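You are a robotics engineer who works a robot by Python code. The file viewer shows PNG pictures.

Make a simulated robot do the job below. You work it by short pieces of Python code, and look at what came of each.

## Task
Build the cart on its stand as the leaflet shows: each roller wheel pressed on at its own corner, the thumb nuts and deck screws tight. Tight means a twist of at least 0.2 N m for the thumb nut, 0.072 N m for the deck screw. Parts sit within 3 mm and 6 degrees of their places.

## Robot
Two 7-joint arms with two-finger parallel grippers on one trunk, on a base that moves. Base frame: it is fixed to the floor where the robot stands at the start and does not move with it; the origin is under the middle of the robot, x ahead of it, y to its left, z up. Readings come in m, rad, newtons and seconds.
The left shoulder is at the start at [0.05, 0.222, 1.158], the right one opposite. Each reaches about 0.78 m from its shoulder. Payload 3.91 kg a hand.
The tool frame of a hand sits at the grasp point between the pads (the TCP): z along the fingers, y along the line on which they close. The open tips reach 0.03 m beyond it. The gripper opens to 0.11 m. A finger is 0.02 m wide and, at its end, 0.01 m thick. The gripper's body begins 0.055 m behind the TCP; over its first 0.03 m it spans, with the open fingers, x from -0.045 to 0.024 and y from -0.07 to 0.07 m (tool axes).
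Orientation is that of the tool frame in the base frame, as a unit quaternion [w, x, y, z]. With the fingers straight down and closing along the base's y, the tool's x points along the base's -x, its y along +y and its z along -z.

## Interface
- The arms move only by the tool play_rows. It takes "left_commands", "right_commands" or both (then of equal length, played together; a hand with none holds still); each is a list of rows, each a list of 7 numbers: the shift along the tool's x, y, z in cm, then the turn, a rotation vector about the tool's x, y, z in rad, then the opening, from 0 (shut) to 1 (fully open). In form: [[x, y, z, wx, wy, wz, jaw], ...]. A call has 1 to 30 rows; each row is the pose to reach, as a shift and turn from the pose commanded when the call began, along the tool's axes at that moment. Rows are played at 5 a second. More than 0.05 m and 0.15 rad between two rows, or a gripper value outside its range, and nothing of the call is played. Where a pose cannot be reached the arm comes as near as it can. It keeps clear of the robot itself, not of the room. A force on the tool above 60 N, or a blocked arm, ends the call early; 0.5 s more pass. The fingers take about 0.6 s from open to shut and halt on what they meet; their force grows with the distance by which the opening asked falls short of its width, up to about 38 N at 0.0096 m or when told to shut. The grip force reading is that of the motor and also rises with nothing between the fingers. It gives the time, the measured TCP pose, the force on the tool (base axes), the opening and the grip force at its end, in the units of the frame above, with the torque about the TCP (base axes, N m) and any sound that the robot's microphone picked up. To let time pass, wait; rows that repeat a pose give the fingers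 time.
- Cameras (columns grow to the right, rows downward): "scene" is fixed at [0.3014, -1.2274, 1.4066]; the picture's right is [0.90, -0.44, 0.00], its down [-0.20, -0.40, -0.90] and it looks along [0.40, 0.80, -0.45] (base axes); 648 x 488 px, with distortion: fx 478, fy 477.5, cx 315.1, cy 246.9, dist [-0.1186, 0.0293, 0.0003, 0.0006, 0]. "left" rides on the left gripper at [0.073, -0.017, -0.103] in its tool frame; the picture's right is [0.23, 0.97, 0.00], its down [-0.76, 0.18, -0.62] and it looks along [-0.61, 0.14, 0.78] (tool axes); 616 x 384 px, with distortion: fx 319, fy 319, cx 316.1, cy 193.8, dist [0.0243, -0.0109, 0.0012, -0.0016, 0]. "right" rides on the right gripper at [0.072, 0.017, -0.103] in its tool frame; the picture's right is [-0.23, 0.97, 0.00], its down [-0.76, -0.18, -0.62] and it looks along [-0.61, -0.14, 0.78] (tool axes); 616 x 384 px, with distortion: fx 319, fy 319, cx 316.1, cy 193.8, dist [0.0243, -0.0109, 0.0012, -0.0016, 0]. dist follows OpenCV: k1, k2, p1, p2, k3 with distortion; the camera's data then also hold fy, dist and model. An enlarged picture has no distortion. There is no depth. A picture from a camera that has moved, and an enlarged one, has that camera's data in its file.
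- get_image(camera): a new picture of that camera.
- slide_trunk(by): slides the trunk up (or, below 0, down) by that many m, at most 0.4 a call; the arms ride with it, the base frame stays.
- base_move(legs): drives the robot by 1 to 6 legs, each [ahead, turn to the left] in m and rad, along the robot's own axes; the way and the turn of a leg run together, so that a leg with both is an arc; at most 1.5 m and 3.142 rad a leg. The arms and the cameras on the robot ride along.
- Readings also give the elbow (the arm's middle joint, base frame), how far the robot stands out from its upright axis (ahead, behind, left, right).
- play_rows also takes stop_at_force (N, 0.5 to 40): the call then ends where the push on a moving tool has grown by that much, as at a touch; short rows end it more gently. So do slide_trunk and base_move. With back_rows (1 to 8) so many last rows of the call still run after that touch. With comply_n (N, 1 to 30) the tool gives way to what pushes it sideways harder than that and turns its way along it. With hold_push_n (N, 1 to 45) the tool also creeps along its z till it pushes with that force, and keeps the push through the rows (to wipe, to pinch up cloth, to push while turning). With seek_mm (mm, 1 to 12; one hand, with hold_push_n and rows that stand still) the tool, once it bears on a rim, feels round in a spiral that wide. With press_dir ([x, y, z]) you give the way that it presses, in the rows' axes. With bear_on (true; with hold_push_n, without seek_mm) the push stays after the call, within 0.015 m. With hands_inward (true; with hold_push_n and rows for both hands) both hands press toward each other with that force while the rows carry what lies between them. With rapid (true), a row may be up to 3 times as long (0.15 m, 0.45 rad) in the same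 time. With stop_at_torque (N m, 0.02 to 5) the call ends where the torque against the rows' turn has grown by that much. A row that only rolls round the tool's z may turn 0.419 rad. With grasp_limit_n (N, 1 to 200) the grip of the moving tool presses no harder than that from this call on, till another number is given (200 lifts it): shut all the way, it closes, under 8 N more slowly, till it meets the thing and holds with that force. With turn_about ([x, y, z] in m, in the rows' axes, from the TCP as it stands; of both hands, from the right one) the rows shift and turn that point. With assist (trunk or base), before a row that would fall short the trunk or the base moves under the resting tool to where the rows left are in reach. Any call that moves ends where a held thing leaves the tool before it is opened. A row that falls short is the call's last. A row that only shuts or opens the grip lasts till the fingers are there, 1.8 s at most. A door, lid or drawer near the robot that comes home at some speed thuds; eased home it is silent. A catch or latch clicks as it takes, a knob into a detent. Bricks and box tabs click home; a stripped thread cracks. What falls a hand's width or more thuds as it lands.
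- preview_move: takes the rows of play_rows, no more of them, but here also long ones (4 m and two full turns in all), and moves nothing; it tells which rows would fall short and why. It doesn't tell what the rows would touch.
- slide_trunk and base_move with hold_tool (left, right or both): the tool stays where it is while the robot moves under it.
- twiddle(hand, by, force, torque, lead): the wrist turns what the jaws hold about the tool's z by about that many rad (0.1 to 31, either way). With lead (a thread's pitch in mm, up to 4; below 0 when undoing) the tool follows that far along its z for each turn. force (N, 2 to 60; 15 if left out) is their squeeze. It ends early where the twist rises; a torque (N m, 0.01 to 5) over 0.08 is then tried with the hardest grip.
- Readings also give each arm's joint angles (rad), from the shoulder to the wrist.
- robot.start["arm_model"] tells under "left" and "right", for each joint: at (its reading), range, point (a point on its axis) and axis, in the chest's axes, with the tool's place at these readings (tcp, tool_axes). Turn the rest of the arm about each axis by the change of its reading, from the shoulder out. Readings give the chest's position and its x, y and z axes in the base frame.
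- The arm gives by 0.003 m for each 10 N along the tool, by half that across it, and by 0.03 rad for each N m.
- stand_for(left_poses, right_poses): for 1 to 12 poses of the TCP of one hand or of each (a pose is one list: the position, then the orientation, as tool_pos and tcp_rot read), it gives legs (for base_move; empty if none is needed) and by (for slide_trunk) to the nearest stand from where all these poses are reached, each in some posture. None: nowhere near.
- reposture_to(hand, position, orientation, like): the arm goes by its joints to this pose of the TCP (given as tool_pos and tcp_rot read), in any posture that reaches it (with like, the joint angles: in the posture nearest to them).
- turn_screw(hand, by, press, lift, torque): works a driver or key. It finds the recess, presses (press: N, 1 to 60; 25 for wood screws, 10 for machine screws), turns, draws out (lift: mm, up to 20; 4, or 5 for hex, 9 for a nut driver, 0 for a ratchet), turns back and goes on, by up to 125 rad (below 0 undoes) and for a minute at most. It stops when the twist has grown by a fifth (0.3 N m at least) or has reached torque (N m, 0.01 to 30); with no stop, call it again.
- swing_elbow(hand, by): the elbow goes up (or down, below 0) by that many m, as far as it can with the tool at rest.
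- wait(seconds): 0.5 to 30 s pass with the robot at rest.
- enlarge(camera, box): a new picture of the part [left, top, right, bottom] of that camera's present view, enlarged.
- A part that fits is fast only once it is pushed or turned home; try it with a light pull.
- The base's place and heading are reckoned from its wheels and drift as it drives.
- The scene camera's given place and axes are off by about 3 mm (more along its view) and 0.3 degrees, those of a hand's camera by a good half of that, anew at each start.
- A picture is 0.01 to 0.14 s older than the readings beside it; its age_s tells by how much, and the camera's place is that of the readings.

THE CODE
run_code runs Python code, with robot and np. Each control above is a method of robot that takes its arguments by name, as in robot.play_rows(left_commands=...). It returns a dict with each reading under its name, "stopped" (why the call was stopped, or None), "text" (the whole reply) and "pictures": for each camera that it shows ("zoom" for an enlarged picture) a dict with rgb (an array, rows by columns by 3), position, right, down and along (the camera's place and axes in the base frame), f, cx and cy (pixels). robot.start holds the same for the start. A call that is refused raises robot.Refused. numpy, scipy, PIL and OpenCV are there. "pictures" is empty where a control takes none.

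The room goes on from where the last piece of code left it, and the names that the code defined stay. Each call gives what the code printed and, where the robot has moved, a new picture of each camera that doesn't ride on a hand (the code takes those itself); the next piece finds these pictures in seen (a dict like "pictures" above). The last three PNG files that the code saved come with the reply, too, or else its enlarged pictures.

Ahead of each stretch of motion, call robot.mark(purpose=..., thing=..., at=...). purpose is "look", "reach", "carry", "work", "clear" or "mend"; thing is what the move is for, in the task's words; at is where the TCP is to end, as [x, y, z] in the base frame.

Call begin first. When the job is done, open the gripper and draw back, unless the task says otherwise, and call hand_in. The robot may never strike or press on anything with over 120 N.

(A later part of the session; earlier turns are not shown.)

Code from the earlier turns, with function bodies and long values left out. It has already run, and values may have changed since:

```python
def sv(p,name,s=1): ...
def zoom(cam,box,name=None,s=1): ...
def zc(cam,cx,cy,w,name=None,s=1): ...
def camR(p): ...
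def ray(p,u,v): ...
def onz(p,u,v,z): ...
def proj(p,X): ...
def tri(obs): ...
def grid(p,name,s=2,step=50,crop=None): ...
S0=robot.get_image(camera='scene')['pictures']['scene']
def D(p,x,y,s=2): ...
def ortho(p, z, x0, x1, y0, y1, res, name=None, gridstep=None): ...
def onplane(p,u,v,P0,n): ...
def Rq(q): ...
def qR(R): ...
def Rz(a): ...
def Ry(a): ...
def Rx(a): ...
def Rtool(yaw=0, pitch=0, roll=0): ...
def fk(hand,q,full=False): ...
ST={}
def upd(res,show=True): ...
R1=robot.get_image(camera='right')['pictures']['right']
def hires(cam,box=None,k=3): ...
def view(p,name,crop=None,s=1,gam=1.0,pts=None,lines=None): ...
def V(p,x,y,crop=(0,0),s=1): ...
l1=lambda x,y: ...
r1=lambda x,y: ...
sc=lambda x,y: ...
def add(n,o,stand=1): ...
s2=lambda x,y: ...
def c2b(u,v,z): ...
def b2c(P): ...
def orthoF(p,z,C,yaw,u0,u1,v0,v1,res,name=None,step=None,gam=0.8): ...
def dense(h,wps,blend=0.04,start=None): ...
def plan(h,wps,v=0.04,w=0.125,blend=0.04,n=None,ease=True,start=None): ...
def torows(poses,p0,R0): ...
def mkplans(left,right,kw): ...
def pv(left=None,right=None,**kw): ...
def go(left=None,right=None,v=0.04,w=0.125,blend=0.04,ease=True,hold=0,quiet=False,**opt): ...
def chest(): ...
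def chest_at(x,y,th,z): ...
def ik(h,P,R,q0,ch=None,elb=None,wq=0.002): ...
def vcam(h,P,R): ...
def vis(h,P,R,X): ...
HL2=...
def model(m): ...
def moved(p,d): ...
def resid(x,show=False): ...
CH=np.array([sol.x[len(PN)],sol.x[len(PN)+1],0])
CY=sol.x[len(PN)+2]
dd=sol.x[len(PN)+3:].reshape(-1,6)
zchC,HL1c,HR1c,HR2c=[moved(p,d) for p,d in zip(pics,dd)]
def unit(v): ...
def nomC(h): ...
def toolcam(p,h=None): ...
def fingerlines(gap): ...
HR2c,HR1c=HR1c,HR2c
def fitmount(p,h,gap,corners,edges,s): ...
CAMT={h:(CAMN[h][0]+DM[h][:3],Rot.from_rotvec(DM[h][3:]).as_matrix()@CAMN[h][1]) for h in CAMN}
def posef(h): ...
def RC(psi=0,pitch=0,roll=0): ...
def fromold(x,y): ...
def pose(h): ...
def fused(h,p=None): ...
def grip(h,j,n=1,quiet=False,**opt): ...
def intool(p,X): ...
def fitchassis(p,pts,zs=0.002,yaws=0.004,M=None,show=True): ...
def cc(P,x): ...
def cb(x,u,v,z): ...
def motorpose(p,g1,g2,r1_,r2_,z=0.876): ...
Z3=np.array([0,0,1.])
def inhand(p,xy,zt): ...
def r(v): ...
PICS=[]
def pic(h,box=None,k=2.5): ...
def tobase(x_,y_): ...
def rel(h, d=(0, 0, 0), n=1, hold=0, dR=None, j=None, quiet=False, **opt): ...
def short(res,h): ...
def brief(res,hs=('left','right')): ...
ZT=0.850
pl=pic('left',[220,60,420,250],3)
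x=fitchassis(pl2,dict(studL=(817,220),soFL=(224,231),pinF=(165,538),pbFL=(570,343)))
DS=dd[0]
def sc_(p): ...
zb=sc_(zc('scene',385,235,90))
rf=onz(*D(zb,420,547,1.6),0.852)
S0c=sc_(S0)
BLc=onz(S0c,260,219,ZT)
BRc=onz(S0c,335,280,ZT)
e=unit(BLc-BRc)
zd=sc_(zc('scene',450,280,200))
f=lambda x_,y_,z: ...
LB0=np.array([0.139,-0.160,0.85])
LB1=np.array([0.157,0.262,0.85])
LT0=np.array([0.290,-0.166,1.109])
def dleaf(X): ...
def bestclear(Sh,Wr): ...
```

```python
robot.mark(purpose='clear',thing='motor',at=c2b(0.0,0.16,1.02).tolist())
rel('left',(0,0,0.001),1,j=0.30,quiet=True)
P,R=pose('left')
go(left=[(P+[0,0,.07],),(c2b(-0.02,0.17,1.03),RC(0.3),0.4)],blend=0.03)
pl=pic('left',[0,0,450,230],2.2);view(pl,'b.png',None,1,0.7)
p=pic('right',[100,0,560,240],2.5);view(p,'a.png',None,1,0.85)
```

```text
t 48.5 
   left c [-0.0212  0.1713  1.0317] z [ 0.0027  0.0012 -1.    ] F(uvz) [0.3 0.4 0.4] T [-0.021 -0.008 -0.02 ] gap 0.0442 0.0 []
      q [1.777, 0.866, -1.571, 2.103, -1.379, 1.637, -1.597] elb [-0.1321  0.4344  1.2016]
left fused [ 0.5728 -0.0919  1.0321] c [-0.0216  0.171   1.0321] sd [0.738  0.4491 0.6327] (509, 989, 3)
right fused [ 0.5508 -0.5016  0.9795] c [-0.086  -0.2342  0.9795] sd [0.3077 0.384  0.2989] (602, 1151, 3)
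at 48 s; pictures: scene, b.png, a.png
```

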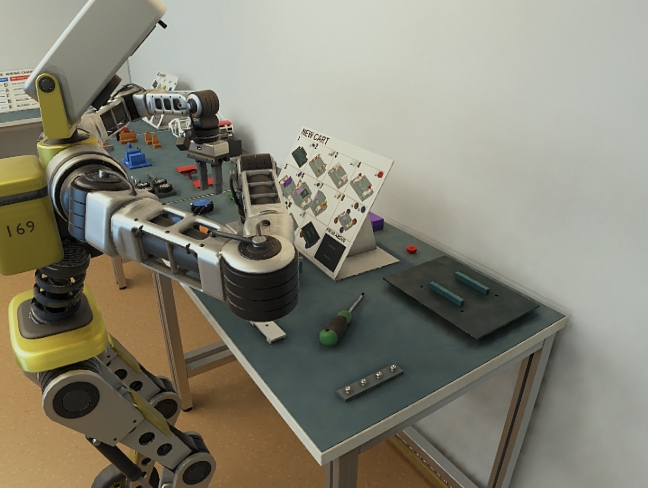

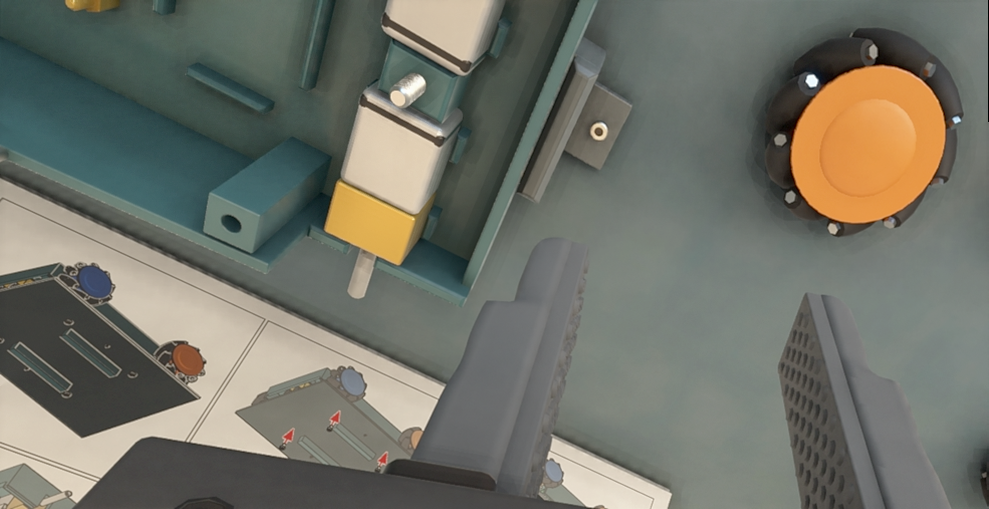

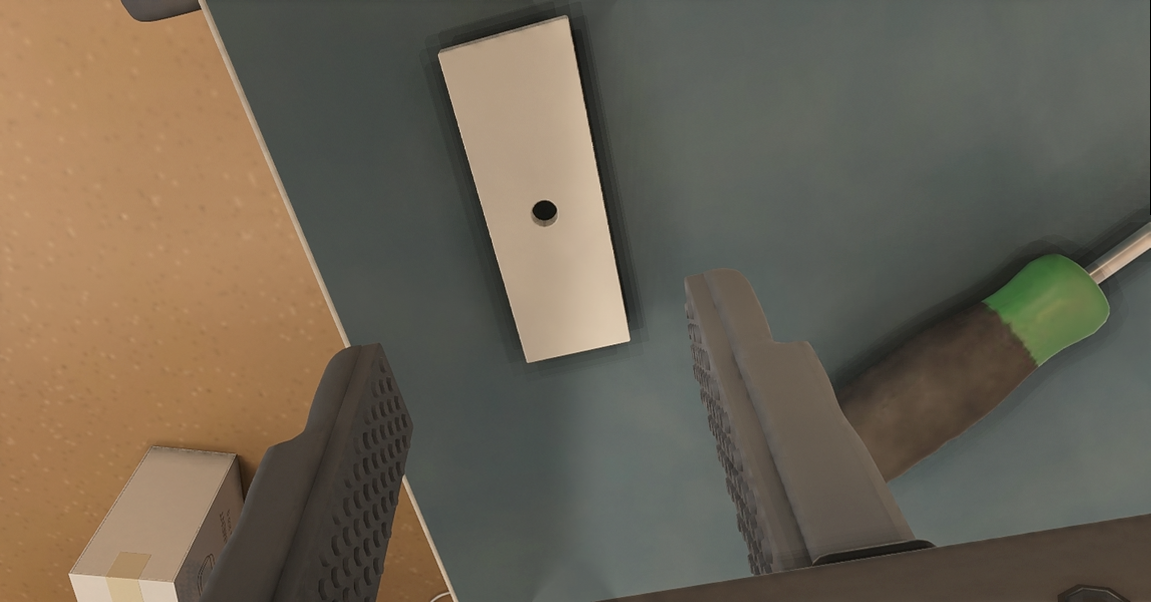

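```python
cs=np.array([b2c(onz(p,*xy,0.859)) for xy in[(439,54),(569,18),(630,341),(527,362)]]);h_=b2c(onz(p,544.5,213,0.859));print(cs,cs.mean(0),h_)
d_=(cs[2]+cs[3]-cs[0]-cs[1]);psi=np.arctan2(d_[1],d_[0]);print(psi,np.linalg.norm(d_)/2,np.linalg.norm(cs[0]-cs[1]))
print('table edge',b2c(onz(p,205,0,ZT)),b2c(onz(p,455,600,ZT)),'box',b2c(onz(p,150,447,0)),b2c(onz(p,237,455,0)),b2c(onz(p,70,575,0.15)))
print('wheel O1',b2c(onz(pl,868,146,0.874)),[np.linalg.norm(onz(pl,*xy,0.874)-onz(pl,868,146,0.874)) for xy in[(945,135),(791,160),(880,66)]])
gK=c2b(h_[0],h_[1],0.8822)
robot.mark(purpose='reach',thing='clamp',at=gK.tolist())
go(right=[(gK+[0,0,.04],RC(psi),0.48),(gK,)],v=0.025)
grip('right',0)
p=pic('right',[150,0,500,250],2.5);view(p,'a.png',None,1,0.85)
```

```text
[[-0.1026 -0.195   0.859 ]
 [-0.0694 -0.1946  0.859 ]
 [-0.0687 -0.2849  0.859 ]
 [-0.1017 -0.285   0.859 ]] [-0.0856 -0.2399  0.859 ] [-0.0858 -0.2398  0.859 ]
-1.562002626867933 0.09019143510559663 0.03319488560661878
table edge [-0.1573 -0.1716  0.85  ] [-0.1589 -0.3932  0.85  ] box [-0.8735 -0.7753  0.    ] [-0.7404 -0.8231  0.    ] [-1.0221 -0.8934  0.15  ]
wheel O1 [-0.049   0.2282  0.874 ] [np.float64(0.027009484918961862), np.float64(0.027607758930245224), np.float64(0.02605570920286229)]
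t 50.0 
   right c [-0.0846 -0.2396  0.8837] z [ 0.0013 -0.0012 -1.    ] F(uvz) [-0.3  0.  -0.1] T [-0.008  0.021  0.01 ] gap 0.053 0.0 []
      q [1.103, 1.201, -1.41, 2.344, -1.887, 1.491, -0.438] elb [-0.2206 -0.4929  1.1028]
t 51.0 
   right c [-0.0849 -0.2396  0.8834] z [ 0.0003 -0.0012 -1.    ] F(uvz) [-0.6  0.8 -0.1] T [ 0.    0.   -0.02] gap 0.0319 38.1 [('left_mean force', [0.22, -0.02, 0.23]), ('right_mean force', [0.02, -0.13, 0.15])]
      q [1.101, 1.201, -1.41, 2.344, -1.887, 1.491, -0.438] elb [-0.2219 -0.4915  1.1015]
right fused [ 0.5525 -0.5069  0.8834] c [-0.0848 -0.2396  0.8834] sd [0.1759 0.0219 0.5926] (627, 875, 3)
at 51 s; pictures: scene, a.png
```

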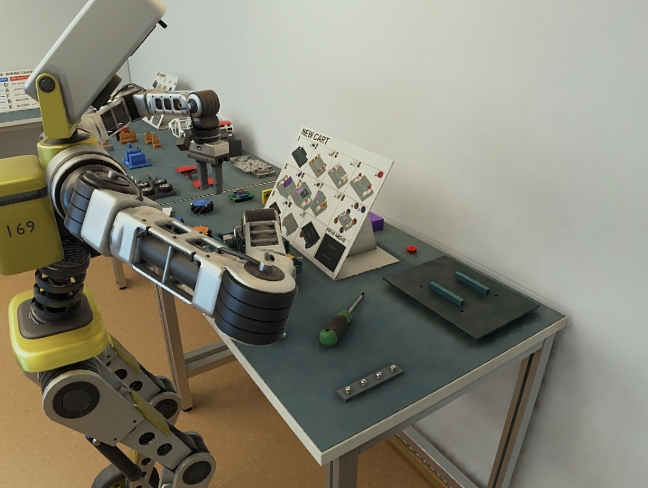

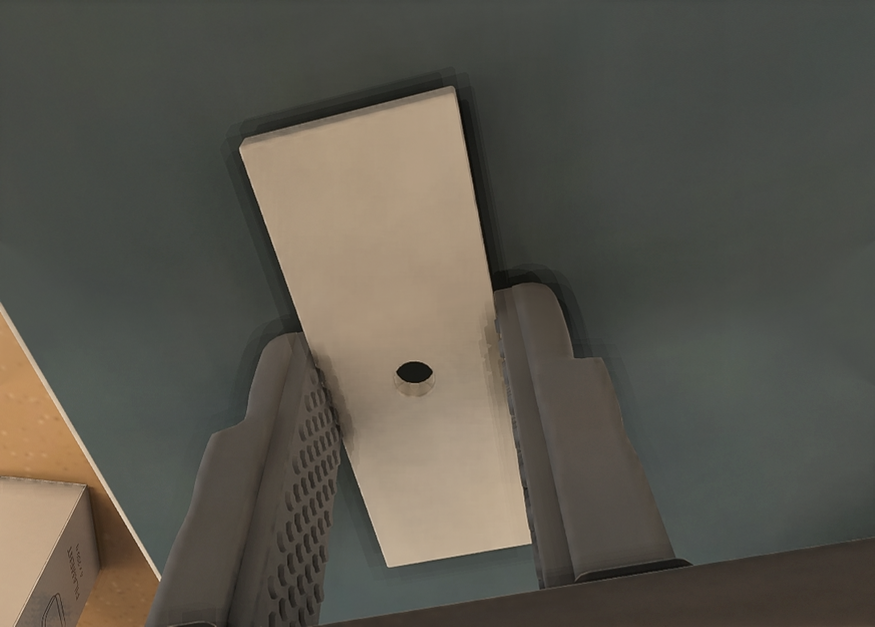

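```python
def basec():
    x_,y_,th=ST['robot x, y, heading'];c=b2c([x_,y_,0]);return np.array([c[0],c[1],th-CY])
def simlegs(legs,s=None):
    s=basec() if s is None else np.array(s,float)
    for L,a in legs:
        ch=L*(np.sinc(a/2/np.pi));s=s+[ch*np.cos(s[2]+a/2),ch*np.sin(s[2]+a/2),a];print(s)
    return s
print(basec());simlegs([[0,1.0],[0.085,0],[0.06,-0.9],[0,-0.7]])
robot.mark(purpose='carry',thing='clamp',at=c2b(-0.10,-0.29,1.0).tolist())
P,R=pose('right')
go(right=[(P+[0,0,.04],),(c2b(-0.10,-0.29,1.0),RC(-0.7))],blend=0.02)
robot.mark(purpose='reach',thing='motor',at=c2b(0.384,0.484,0.8935).tolist())
res=upd(robot.base_move(legs=[[0,1.0],[0.085,0]]),False);brief(res);print(basec())
zp=sc_(zoom('scene',[0,200,300,426]));grid(zp,'a.png',1.8)
```

```text
[-0.3855  0.0003  0.0013]
[-0.3855  0.0003  1.0013]
[-0.3396  0.0719  1.0013]
[-0.2902  0.1022  0.1013]
[-0.2902  0.1022 -0.5987]
t 53.2 
   right c [-0.1007 -0.2909  0.9993] z [ 0.005  -0.0001 -1.    ] F(uvz) [ 0.5 -0.3 -1.1] T [-0.012 -0.019 -0.01 ] gap 0.0319 37.9 []
      q [1.318, 1.443, -1.164, 2.414, -1.478, 1.696, -1.47] elb [-0.2789 -0.5148  1.1478]
t 59.9 stops so far: 1 | stopped in leg 2: the robot was blocked (the scanner: something stands in the base's way); the commanded pose is now the measured one
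   left c [-0.2886  0.4588  1.0313] z [ 0.0013  0.0008 -1.    ] F(uvz) [-0.6  0.7  0.1] T [-0.025 -0.048  0.01 ] gap 0.0442 0.0 []
      q [1.773, 0.864, -1.569, 2.103, -1.379, 1.637, -1.599] elb [-0.5721  0.5098  1.1983]
t  
   right c [0.0528 0.1395 0.9992] z [ 0.0024  0.0044 -1.    ] F(uvz) [ 0.1  0.6 -0.5] T [-0.012 -0.019 -0.01 ] gap 0.0319 38.0 []
      q [1.319, 1.442, -1.161, 2.414, -1.477, 1.698, -1.475] elb [ 0.146  -0.1323  1.1503]
[-0.3439  0.0589  0.9873]
at 60 s; pictures: scene, a.png
```

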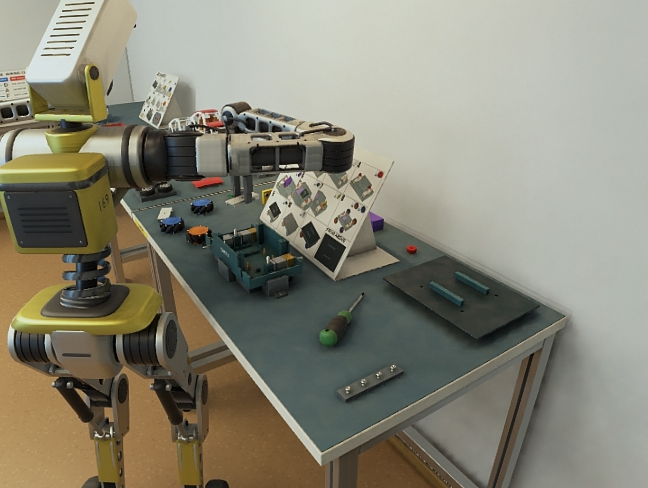

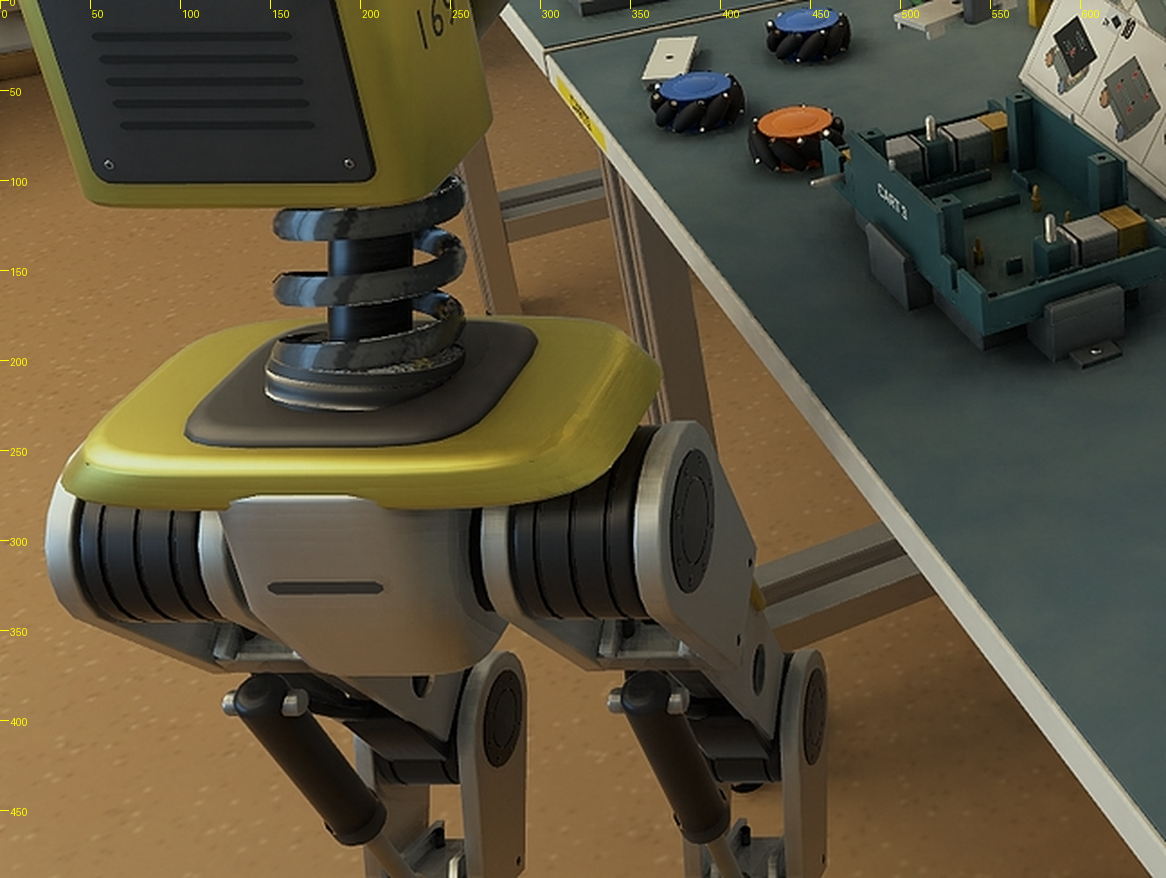

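```python
bx,by,bth=ST['robot x, y, heading'];fw=Rz(bth)@[1,0,0]
for xr in(-0.05,-0.07):
    f=lambda x_,y_:(Rz(-bth)@(onplane(*D(zp,x_,y_,1.8),np.array([bx,by,0])+fw*xr,fw)-[bx,by,0])).round(3)
    print(xr,f(692,520),f(690,422),f(690,600),f(50,540),f(370,370))
for xr in(0.12,0.14):
    f=lambda x_,y_:(Rz(-bth)@(onplane(*D(zp,x_,y_,1.8),np.array([bx,by,0])+fw*xr,fw)-[bx,by,0])).round(3)
    print('knee',xr,f(815,715),f(505,718))
print(ST['stands out'])
def sf(h,cpos,R):
    res=robot.stand_for(**{h+'_poses':[c2b(*cpos).tolist()+qR(R)]})
    if res.get('legs') is None: print(h,cpos,res['text']);return
    s=basec()
    for L,a in res['legs']:
        ch=L*np.sinc(a/2/np.pi);s=s+[ch*np.cos(s[2]+a/2),ch*np.sin(s[2]+a/2),a]
    print(h,cpos,'->',s,'by',res['by'])
for u in(0.36,0.40,0.44,0.48,0.52):
    for z in(0.9,1.05):
        sf('right',(u,0.047,z),RC(-1.57)); sf('left',(u,0.047,z),RC(1.57))
```

```text
-0.05 [-0.05  -0.164  0.783] [-0.05  -0.172  0.852] [-0.05  -0.154  0.723] [-0.05   0.22   0.766] [-0.05   0.003  0.886]
-0.07 [-0.07  -0.171  0.798] [-0.07  -0.18   0.865] [-0.07  -0.162  0.74 ] [-0.07   0.203  0.782] [-0.07  -0.009  0.898]
knee 0.12 [ 0.12  -0.165  0.471] [0.12  0.071 0.466]
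knee 0.14 [ 0.14  -0.158  0.452] [0.14  0.082 0.447]
[0.412, 0.293, 0.494, 0.579]
right (0.36, 0.047, 0.9) -> [-0.3439  0.0589  0.9873] by 0.0
left (0.36, 0.047, 0.9) -> [-0.3227 -0.0451 -0.5837] by -0.2
right (0.36, 0.047, 1.05) -> [-0.3439  0.0589  0.9873] by 0.0
left (0.36, 0.047, 1.05) legs: None
by: None
right (0.4, 0.047, 0.9) -> [-0.3439  0.0589  0.9873] by 0.0
left (0.4, 0.047, 0.9) legs: None
by: None
right (0.4, 0.047, 1.05) -> [-0.3439  0.0589  0.9873] by 0.0
left (0.4, 0.047, 1.05) legs: None
by: None
right (0.44, 0.047, 0.9) -> [-0.3026  0.1215  1.5113] by -0.2
left (0.44, 0.047, 0.9) legs: None
by: None
right (0.44, 0.047, 1.05) legs: None
by: None
left (0.44, 0.047, 1.05) legs: None
by: None
right (0.48, 0.047, 0.9) legs: None
by: None
left (0.48, 0.047, 0.9) legs: None
by: None
right (0.48, 0.047, 1.05) legs: None
by: None
left (0.48, 0.047, 1.05) legs: None
by: None
right (0.52, 0.047, 0.9) legs: None
by: None
left (0.52, 0.047, 0.9) legs: None
by: None
right (0.52, 0.047, 1.05) legs: None
by: None
left (0.52, 0.047, 1.05) legs: None
by: None
at 60 s; pictures: scene
```

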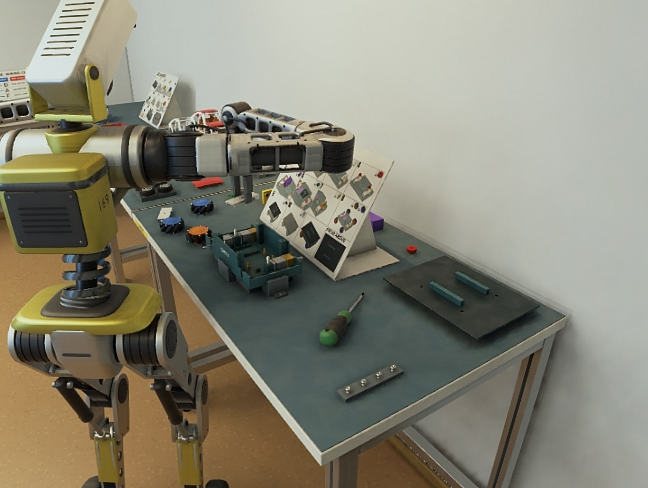

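```python
legs=[[0,-1.49],[-0.145,-0.9],[0,1.7],[0.105,-1.0]];simlegs(legs)
robot.mark(purpose='reach',thing='motor',at=c2b(0.384,0.484,0.8935).tolist())
res=upd(robot.base_move(legs=legs),False);brief(res);print(basec())
pl=pic('left',[0,0,616,250],2.2);view(pl,'a.png',None,1,0.8)
p=pic('right',[0,0,616,250],2.2);view(p,'b.png',None,1,0.8)
```

```text
[-0.3439  0.0589 -0.5027]
[-0.4251  0.1731 -1.4027]
[-0.4251  0.1731  0.2973]
[-0.3265  0.1528 -0.7027]
t 76.9 stops so far: 2 | stopped in leg 4: the robot was blocked (the scanner: something stands in the base's way); the commanded pose is now the measured one
   left c [0.0572 0.0622 1.0321] z [ 0.0023 -0.0013 -1.    ] F(uvz) [-0.6 -0.1 -0.4] T [-0.009  0.011  0.01 ] gap 0.0442 0.1 []
      q [1.772, 0.864, -1.566, 2.103, -1.381, 1.639, -1.597] elb [0.1358 0.3381 1.1984]
t  
   right c [-0.2913 -0.2495  1.0001] z [ 0.0025 -0.0021 -1.    ] F(uvz) [ 0.8 -0.7 -0.5] T [ 0.007 -0.031  0.   ] gap 0.0319 38.0 []
      q [1.316, 1.442, -1.159, 2.414, -1.477, 1.698, -1.475] elb [-0.5708 -0.3154  1.1501]
[-0.3357  0.1542 -0.6647]
left fused [ 0.6623 -0.1918  1.0322] c [0.057  0.0624 1.0322] sd [0.4371 0.191  0.2815] (554, 1354, 3)
right fused [ 0.3481 -0.5381  0.9998] c [-0.2913 -0.2495  0.9998] sd [0.2543 0.1487 0.6232] (554, 1354, 3)
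at 77 s; pictures: scene, a.png, b.png
```

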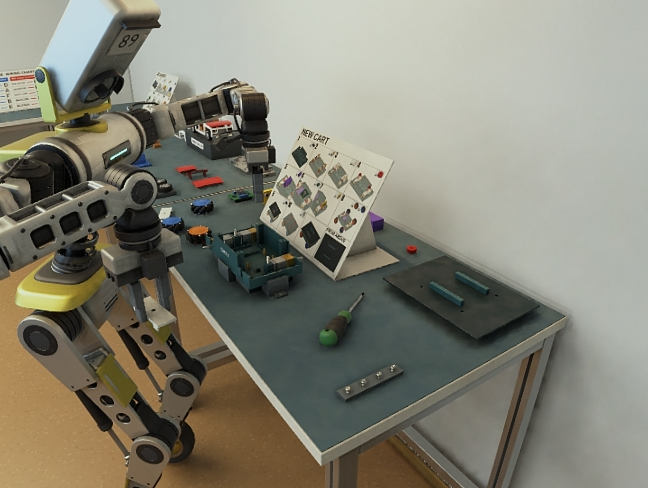

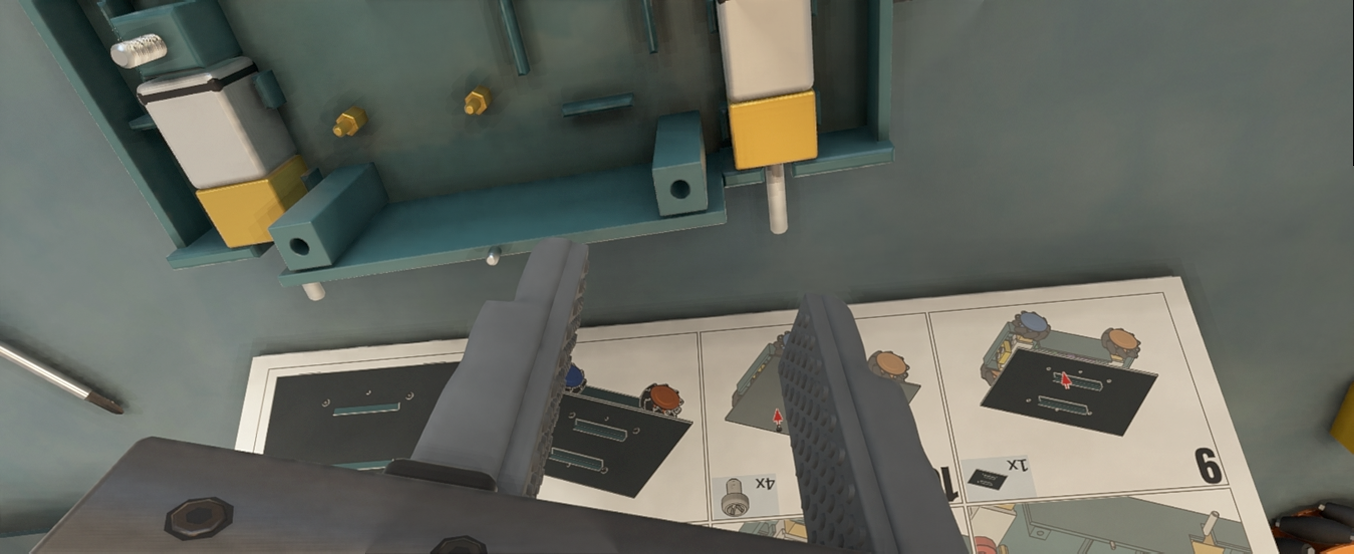

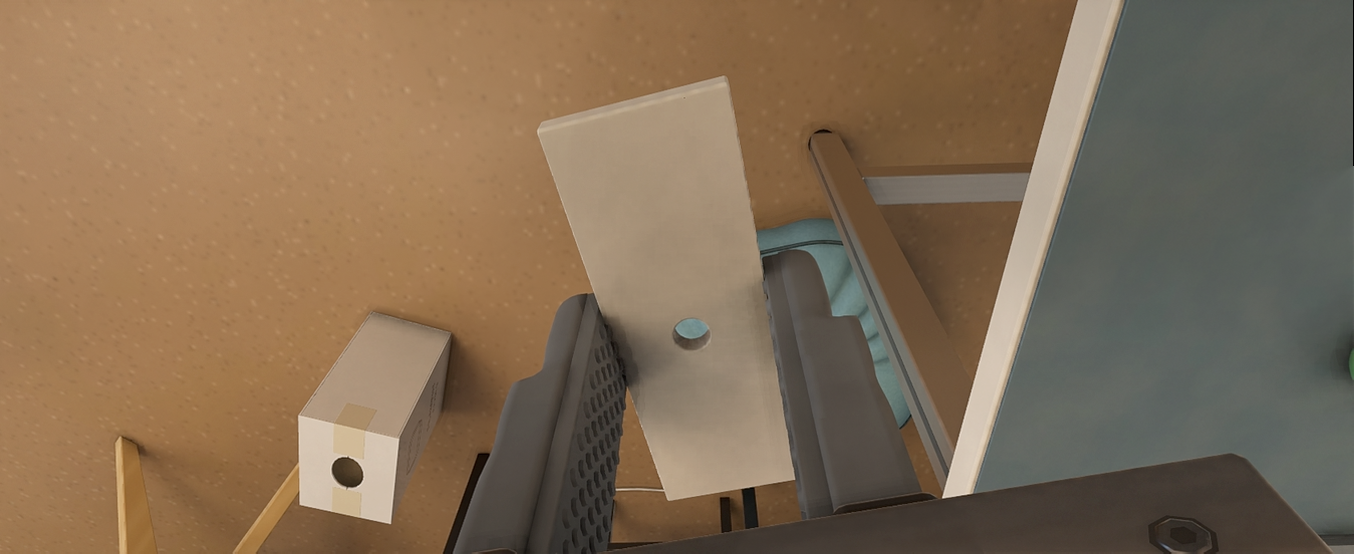

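```python
x=fitchassis(pl,dict(postFR=(299,246),postFL=(680,188),pinF=(491,261),studR=(122,54),soFR=(340,129),soFL=(471,107)),yaws=0.05)
def adopt(x):
    global CH,CY
    CH=CH+np.array([x[0],x[1],0]);CY=CY+x[3];print('CH',CH,CY,'base',basec())
adopt(x)
print('shaft tip',b2c(onz(pl,779,232,0.895)),'leaflet',b2c(onz(pl,1180,277,0.852)),b2c(onz(pl,253,357,0.852)))
def shoulder(h): cp,cR=chest();return b2c(cp+cR@[0.05,0.2222 if h=='left' else -0.2222,0])
print(shoulder('left'),shoulder('right'))
def trace(h,wps,q=None,ch=None,start=None,every=2,elb=None,**kw):
    q=np.array(ST[h+'_joint angles']) if q is None else q;Pl=plan(h,wps,start=start,**kw)
    for i,(P,R,j) in enumerate(Pl):
        q,e1,e2,pts=ik(h,P,R,q,ch,elb)
        if i%every==0 or i==len(Pl)-1:
            c=np.array([b2c(a) for a in pts]);T=b2c(P);cam=b2c(P+R@(CAMT[h][0]*[1.1,1.1,1.08]));t=np.linspace(0,1,20)[:,None]
            body=[b2c(P+R@[a,b,c_]) for a in(-.045,0,.024) for b in(-.06,0,.06) for c_ in(-.055,-.11)]+[b2c(P+R@[0,b,0.03]) for b in(-.03,.03)]
            print(i,'T',T.round(3),'q',q.round(2),'err %.3f %.3f'%(e1,e2),'elb',c[3].round(3),'leaf: up %.3f fore %.3f col %.3f body %.3f cam %.3f'%(dleaf(c[1]+t*(c[3]-c[1])).min(),dleaf(c[3]+t*(c[5]-c[3])).min(),dleaf(c[5]+t*0.6*(T-c[5])).min(),dleaf(np.array(body)).min(),dleaf(cam)[0]))
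    return q
wD=[(c2b(0.10,0.33,1.03),RC(0.2)),(c2b(0.30,0.47,1.0),RC(0.4)),(c2b(0.372,0.482,0.965),RC(0.40),0.42)]
q=trace('left',wD+[(c2b(0.384,0.484,0.8935),)]);r_=pv(left=wD+[(c2b(0.384,0.484,0.8935),)])
```

```text
chassis offset (u,v,z) mm [ 1.6438  1.2985 -1.0829] yaw 0.0055 res [ 0.5 -1.5  0.9  0.9  0.2 -2.6 -0.9  0.6 -1.2  1.1  0.4  1.7 -0.5  0.1]
CH [ 0.6135 -0.2583  0.    ] 0.10921439054272207 base [-0.3365  0.1547 -0.6702]
shaft tip [0.0884 0.0875 0.895 ] leaflet [0.1535 0.2625 0.852 ] [ 0.1335 -0.1612  0.852 ]
[-0.158   0.298   1.1569] [-0.435  -0.0495  1.1569]
0 T [0.059 0.082 1.032] q [ 1.78  0.94 -1.57  2.15 -1.38  1.65 -1.58] err 0.000 0.000 elb [0.131 0.361 1.196] leaf: up 0.223 fore 0.217 col 0.208 body 0.145 cam 0.296
2 T [0.072 0.161 1.031] q [ 1.8   1.25 -1.56  2.3  -1.37  1.69 -1.56] err 0.000 0.000 elb [0.1   0.446 1.183] leaf: up 0.288 fore 0.243 col 0.199 body 0.143 cam 0.287
4 T [0.085 0.239 1.031] q [ 1.83  1.57 -1.55  2.37 -1.37  1.76 -1.65] err 0.000 0.000 elb [0.043 0.519 1.162] leaf: up 0.362 fore 0.248 col 0.191 body 0.136 cam 0.277
6 T [0.101 0.317 1.03 ] q [ 1.84  1.85 -1.53  2.33 -1.42  1.84 -1.8 ] err 0.000 0.000 elb [-0.024  0.564  1.141] leaf: up 0.403 fore 0.242 col 0.186 body 0.119 cam 0.261
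8 T [0.158 0.37  1.021] q [ 1.82  1.9  -1.56  2.09 -1.52  1.82 -2.02] err 0.000 0.000 elb [-0.037  0.57   1.138] leaf: up 0.409 fore 0.215 col 0.167 body 0.091 cam 0.218
10 T [0.222 0.416 1.012] q [ 1.8   1.83 -1.59  1.78 -1.59  1.78 -2.21] err 0.000 0.000 elb [-0.02   0.562  1.143] leaf: up 0.402 fore 0.203 col 0.171 body 0.108 cam 0.183
12 T [0.288 0.46  1.001] q [ 1.78  1.7  -1.63  1.39 -1.62  1.71 -2.4 ] err 0.000 0.000 elb [0.014 0.542 1.152] leaf: up 0.384 fore 0.221 col 0.203 body 0.138 cam 0.174
14 T [0.357 0.48  0.97 ] q [ 1.7   1.45 -1.72  0.89 -1.54  1.56 -2.63] err 0.000 0.000 elb [0.069 0.492 1.161] leaf: up 0.331 fore 0.231 col 0.229 body 0.169 cam 0.175
16 T [0.382 0.484 0.907] q [ 1.48  1.27 -1.78  0.56 -1.33  1.39 -2.79] err 0.000 0.000 elb [0.099 0.449 1.143] leaf: up 0.275 fore 0.217 col 0.240 body 0.196 cam 0.186
17 T [0.384 0.484 0.894] q [ 1.43  1.23 -1.78  0.49 -1.29  1.37 -2.83] err 0.000 0.000 elb [0.104 0.44  1.136] leaf: up 0.263 fore 0.212 col 0.242 body 0.202 cam 0.189
18 rows: every row is in reach
at 77 s; pictures: scene
```

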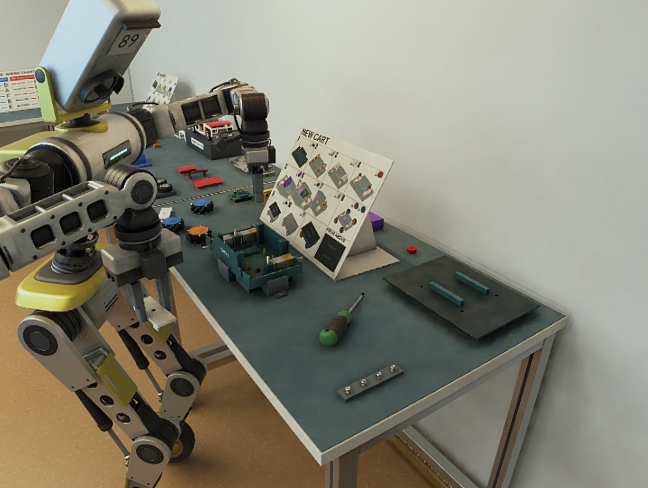

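```python
robot.mark(purpose='reach',thing='motor',at=c2b(0.384,0.484,0.8935).tolist())
go(left=[(c2b(0.10,0.33,1.03),RC(0.2)),(c2b(0.29,0.465,1.0),RC(0.33)),(c2b(0.360,0.478,0.965),RC(0.33),0.42)],blend=0.08)
pl=pic('left',[0,0,616,250],2.2);view(pl,'a.png',None,1,0.8)
```

```text
t 80.7 stops so far: 2
   left c [0.3613 0.4799 0.9643] z [-0.0026 -0.0021 -1.    ] F(uvz) [-0.4  0.3 -0.4] T [-0.033 -0.027  0.01 ] gap 0.0463 0.0 []
      q [1.593, 1.428, -1.621, 0.852, -1.548, 1.553, -2.714] elb [0.0733 0.4876 1.1572]
left fused [0.9202 0.2578 0.9645] c [0.3611 0.4796 0.9645] sd [0.3285 0.513  0.2262] (554, 1354, 3)
at 81 s; pictures: scene, a.png
```

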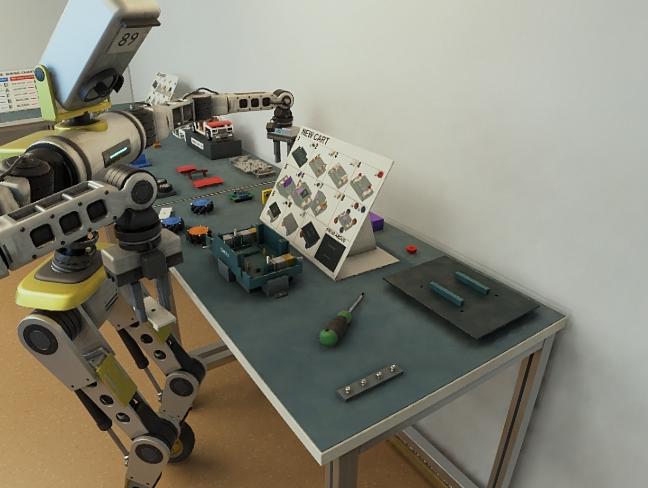

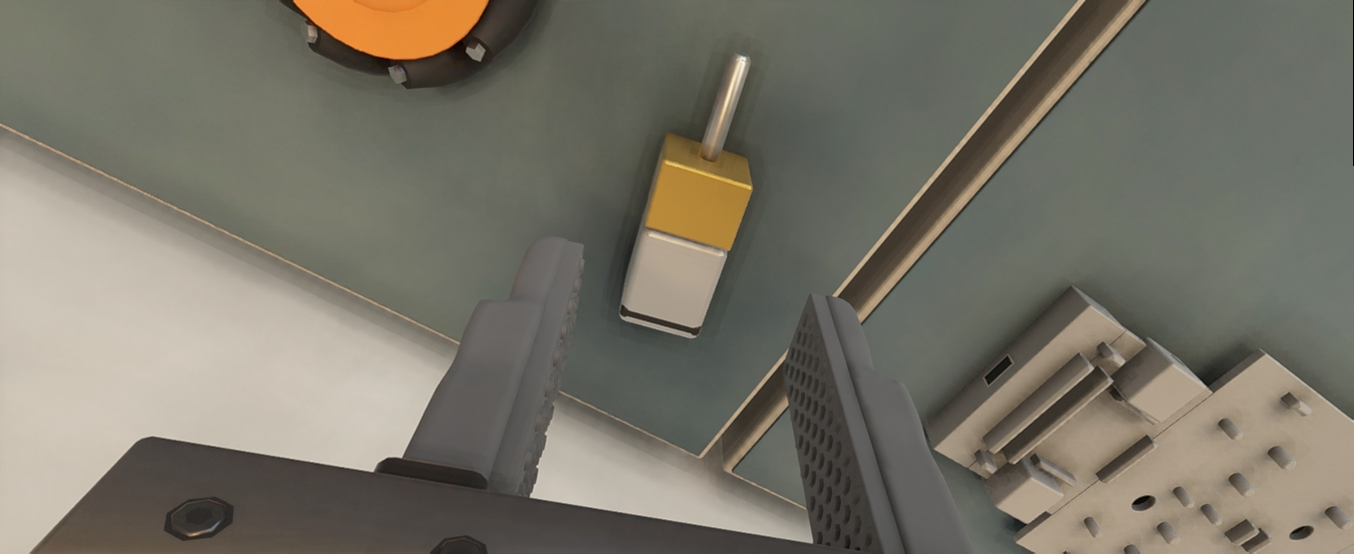

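```python
fD,dD=motorpose(pl,(661,160),(753,186),(621,311),(700,333),0.8755)
gD=fD-dD*0.031; gD[2]=0.8935; yD=np.arctan2(-dD[1],-dD[0]); print(b2c(gD),yD-CY)
print('O2 rim',[b2c(onz(pl,*xy,0.874)) for xy in[(292,2),(400,60),(488,2)]],'back edge',b2c(onz(pl,2,126,ZT)),b2c(onz(pl,700,456,ZT)))
w1=[(gD+[0,0,.035],Rtool(yD),0.4),(gD,)]
r_=pv(left=w1)
w2=[(gD+Rz(CY)@[-0.02,0,.09],),(c2b(0.12,0.36,1.0),RC(0.1)),(c2b(0.0,0.1,1.0),RC(0)),(c2b(-0.029,-0.07,0.99),),(c2b(-0.029,-0.0877,0.96),)]
q=trace('left',w1+w2,every=3)
```

```text
front [0.3509 0.4784 0.8755] ring [0.3971 0.491  0.8755] len 0.047906048796887576 w 0.025899985139146466 0.025520033385175195 head -2.87479618575316
[0.3808 0.4866 0.8935] 0.26679646783663336
O2 rim [array([0.3698, 0.3734, 0.874 ]), array([0.3684, 0.399 , 0.874 ]), array([0.3451, 0.4128, 0.874 ])] back edge [0.4564 0.3002 0.85  ] [0.4551 0.5426 0.85  ]
2 rows: every row is in reach
0 T [0.371 0.483 0.946] q [ 1.54  1.37 -1.64  0.73 -1.5   1.5  -2.81] err 0.000 0.000 elb [0.084 0.473 1.155] leaf: up 0.306 fore 0.227 col 0.236 body 0.180 cam 0.187
3 T [0.358 0.483 0.97 ] q [ 1.63  1.44 -1.65  0.87 -1.56  1.57 -2.78] err 0.000 0.000 elb [0.07  0.492 1.161] leaf: up 0.330 fore 0.235 col 0.233 body 0.171 cam 0.189
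6 T [0.256 0.431 0.991] q [ 1.7   1.77 -1.6   1.61 -1.59  1.67 -2.44] err 0.000 0.000 elb [-0.004  0.554  1.153] leaf: up 0.396 fore 0.196 col 0.176 body 0.113 cam 0.176
9 T [0.15  0.376 0.998] q [ 1.72  1.95 -1.57  2.13 -1.54  1.72 -2.17] err 0.000 0.000 elb [-0.052  0.577  1.145] leaf: up 0.416 fore 0.213 col 0.167 body 0.090 cam 0.222
12 T [0.083 0.28  1.   ] q [ 1.73  1.76 -1.57  2.42 -1.48  1.69 -1.73] err 0.000 0.000 elb [-0.002  0.553  1.153] leaf: up 0.395 fore 0.236 col 0.179 body 0.122 cam 0.263
15 T [0.033 0.171 1.   ] q [ 1.72  1.28 -1.59  2.47 -1.44  1.62 -1.25] err 0.000 0.000 elb [0.098 0.452 1.174] leaf: up 0.290 fore 0.253 col 0.218 body 0.162 cam 0.303
18 T [-0.007  0.059  0.998] q [ 1.7   0.77 -1.6   2.27 -1.46  1.56 -0.97] err 0.000 0.000 elb [0.139 0.308 1.188] leaf: up 0.193 fore 0.193 col 0.247 body 0.192 cam 0.333
21 T [-0.027 -0.059  0.99 ] q [ 1.67  0.37 -1.61  1.87 -1.48  1.54 -0.97] err 0.000 0.000 elb [0.119 0.19  1.187] leaf: up 0.200 fore 0.200 col 0.256 body 0.202 cam 0.342
23 T [-0.029 -0.088  0.96 ] q [ 1.62  0.28 -1.65  1.75 -1.54  1.5  -1.  ] err 0.000 0.000 elb [0.109 0.165 1.171] leaf: up 0.200 fore 0.200 col 0.241 body 0.188 cam 0.327
at 81 s; pictures: scene
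```

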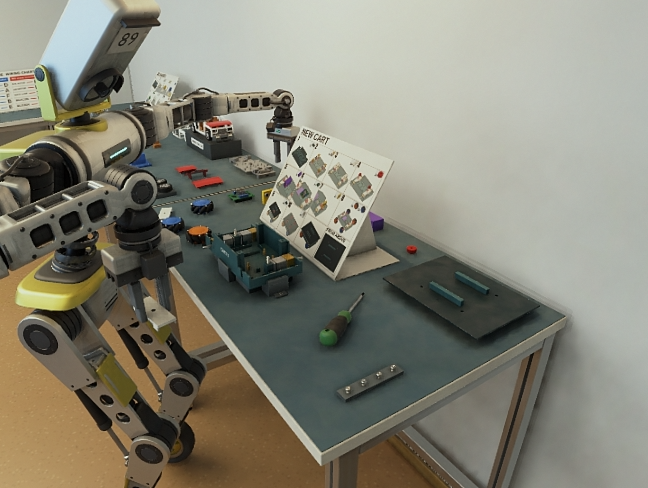

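```python
go(left=w1,v=0.025)
grip('left',0)
pl=pic('left',[220,30,420,230],3);view(pl,'a.png',None,1.0,0.8)
w2=[(gD+Rz(CY)@[-0.01,0,.08],),(c2b(0.135,0.35,1.005),RC(0.1)),(c2b(0.06,0.15,1.005),RC(0)),(c2b(-0.029,-0.080,1.0),),(c2b(-0.029,-0.0877,0.959),)]
r_=pv(left=w2,blend=0.05)
if 'short' not in r_['text'] and ST['left_finger_gap']>0.02:
    robot.mark(purpose='carry',thing='motor',at=c2b(-0.029,-0.0877,0.925).tolist())
    go(left=w2,blend=0.05)
    pl2=pic('left',[130,0,570,250],3);view(pl2,'b.png',None,1,0.7)
```

```text
t 82.3 stops so far: 2
   left c [0.3818 0.4851 0.8939] z [ 0.0039  0.0039 -1.    ] F(uvz) [0.1 0.6 0. ] T [0.002 0.02  0.   ] gap 0.0443 0.0 []
      q [1.36, 1.26, -1.635, 0.545, -1.379, 1.375, -2.932] elb [0.0997 0.4488 1.1373]
t 83.2 stops so far: 2
   left c [0.3818 0.4851 0.8939] z [ 0.003   0.0028 -1.    ] F(uvz) [-0.4  0.1  0.2] T [-0.003 -0.03   0.   ] gap 0.0253 38.2 [('left_mean force', [-0.2, 0.15, 0.31]), ('right_mean force', [-0.04, 0.02, -0.01])]
      q [1.36, 1.26, -1.635, 0.545, -1.379, 1.375, -2.937] elb [0.0997 0.4488 1.1373]
left fused [0.9399 0.2654 0.8941] c [0.3815 0.485  0.8941] sd [0.3393 0.2081 0.3334] (601, 616, 3)
23 rows: every row is in reach
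t 88.2 stops so far: 2
   left c [-0.0299 -0.0887  0.9603] z [ 0.0037 -0.005  -1.    ] F(uvz) [ 0.4 -0.1 -1.1] T [ 0.006 -0.041  0.01 ] gap 0.0252 37.6 []
      q [1.641, 0.272, -1.674, 1.747, -1.524, 1.475, -0.998] elb [0.1079 0.1636 1.1765]
left fused [ 0.5933 -0.3495  0.9607] c [-0.03   -0.0885  0.9607] sd [0.327  0.427  0.5627] (754, 1322, 3)
at 88 s; pictures: scene, a.png, b.png
```

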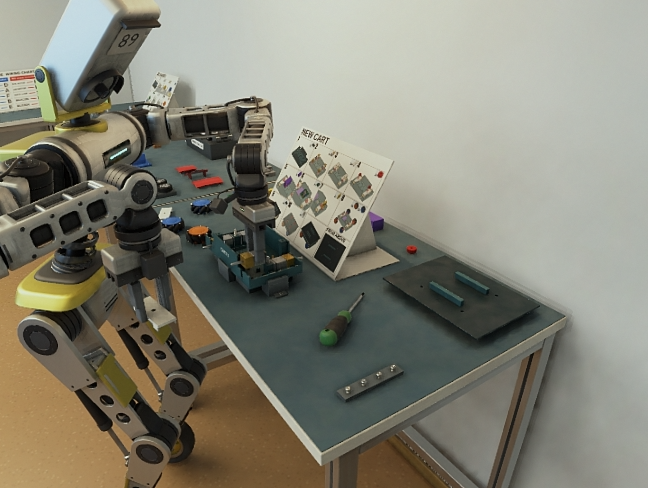

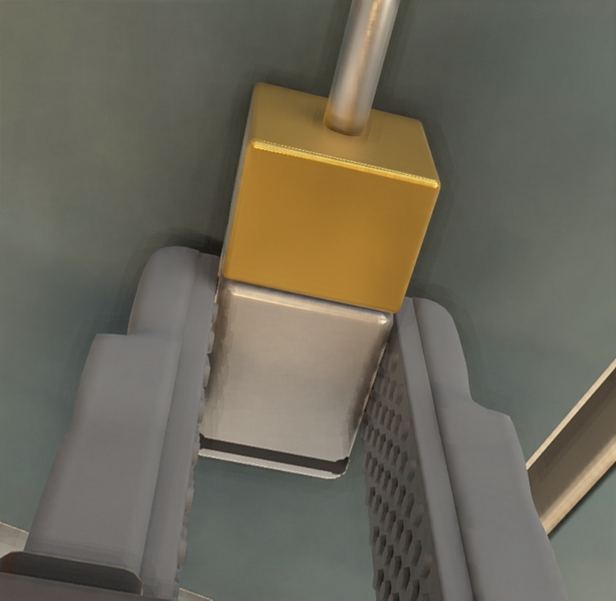

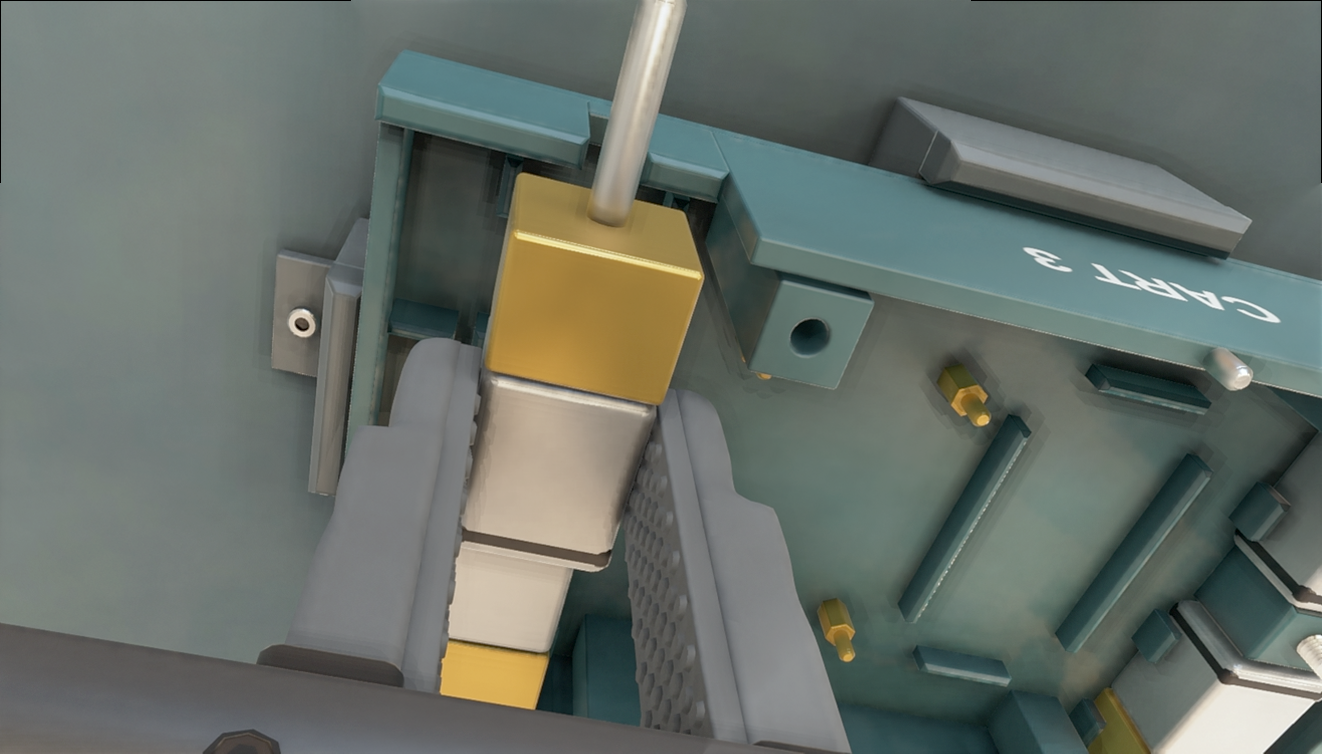

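```python
x=fitchassis(pl2,dict(postNR=(810,336),pinN=(1244,379),soNL=(982,419),soFL=(848,656),screwR=(302,322)))
print('TCP',cc(pl2['P'],x),'front',[inhand(pl2,xy,0.0186) for xy in[(514,232),(703,276)]])
print('wall inner',[cc(onz(pl2,*xy,0.9066+x[2]),x) for xy in[(378,122),(580,167),(641,184),(717,203)]])
r_=go(left=[(cb(x,-0.0283,-0.0875,0.955),RC(x[3]))],v=0.006)
print(cc(pose('left')[0],x))
pl2=pic('left',[230,0,570,230],3);view(pl2,'b.png',None,1,0.7)
```

```text
chassis offset (u,v,z) mm [-0.6768  0.3122 -0.4535] yaw -0.0002 res [ 0.2 -1.1 -1.5  0.6  2.4 -0.1  0.1  0.7 -0.8  0.4 -0.2 -0.1]
TCP [-0.0293 -0.0888  0.9612] front [array([ 0.0312, -0.0129,  0.0186]), array([0.0312, 0.012 , 0.0186])]
wall inner [array([-0.0598, -0.1243,  0.9066]), array([-0.0605, -0.0929,  0.9066]), array([-0.0602, -0.0829,  0.9066]), array([-0.0602, -0.0703,  0.9066])]
t 89.0 stops so far: 2
   left c [-0.0271 -0.0861  0.9529] z [-0.0037  0.0004 -1.    ] F(uvz) [ 0.2 -0.  -0.6] T [-0.008  0.021 -0.02 ] gap 0.0252 38.0 []
      q [1.627, 0.281, -1.682, 1.747, -1.531, 1.466, -1.007] elb [0.11   0.1683 1.1723]
[-0.0264 -0.0864  0.9533]
left fused [ 0.5958 -0.3467  0.9532] c [-0.0273 -0.0859  0.9532] sd [0.7139 0.275  0.4755] (691, 1019, 3)
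at 89 s; pictures: scene, b.png
```

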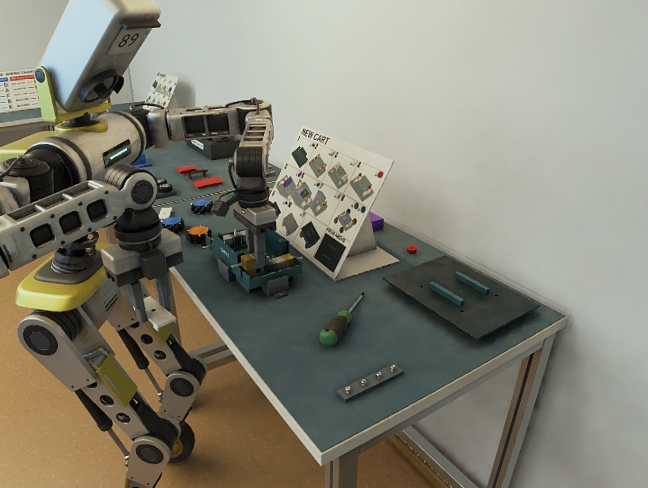

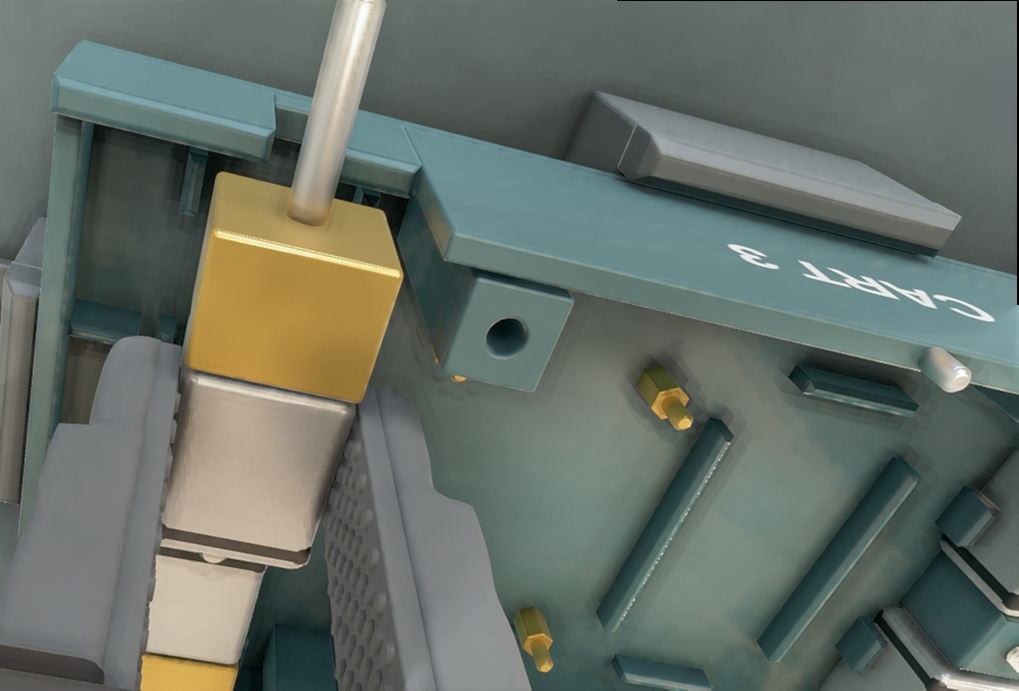

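```python
x=fitchassis(pl2,dict(postNR=(507,336),pinN=(961,378),soNL=(683,422),soFL=(545,666)))
T=cc(pl2['P'],x);print(T,'wall inner',[cc(onz(pl2,*xy,0.9066+x[2]),x) for xy in[(55,114),(262,161),(345,181),(408,197)]])
r_=rel('left',(-0.0281-T[0],-0.0876-T[1],0),1)
T=cc(pose('left')[0],x);print(T)
if abs(T[0]+0.0281)<0.0007 and abs(T[1]+0.0876)<0.0008:
    r_=rel('left',(0,0,0.9247-T[2]),9,stop_at_force=12);print(cc(pose('left')[0],x))
pl2=pic('left',[230,0,570,230],3);view(pl2,'b.png',None,1,0.7)
```

```text
chassis offset (u,v,z) mm [-0.4188  0.0584 -0.6106] yaw -0.0000 res [-0.9 -1.5 -1.1  1.2  2.5 -0.3  0.4  0.8 -0.3 -0. ]
[-0.0268 -0.086   0.9538] wall inner [array([-0.0598, -0.1238,  0.9066]), array([-0.0603, -0.0931,  0.9066]), array([-0.0604, -0.0802,  0.9066]), array([-0.0603, -0.0702,  0.9066])]
t 89.6 stops so far: 2
   left c [-0.0303 -0.0885  0.9539] z [-0.0035  0.001  -1.    ] F(uvz) [-1.3  0.4 -0.6] T [ 0.014 -0.052 -0.02 ] gap 0.0252 38.4 []
[-0.0298 -0.0885  0.9545]
left fused [ 0.5929 -0.3496  0.9538] c [-0.0304 -0.0885  0.9538] sd [0.2592 0.6893 0.2393] (691, 1019, 3)
at 90 s; pictures: scene, b.png
```

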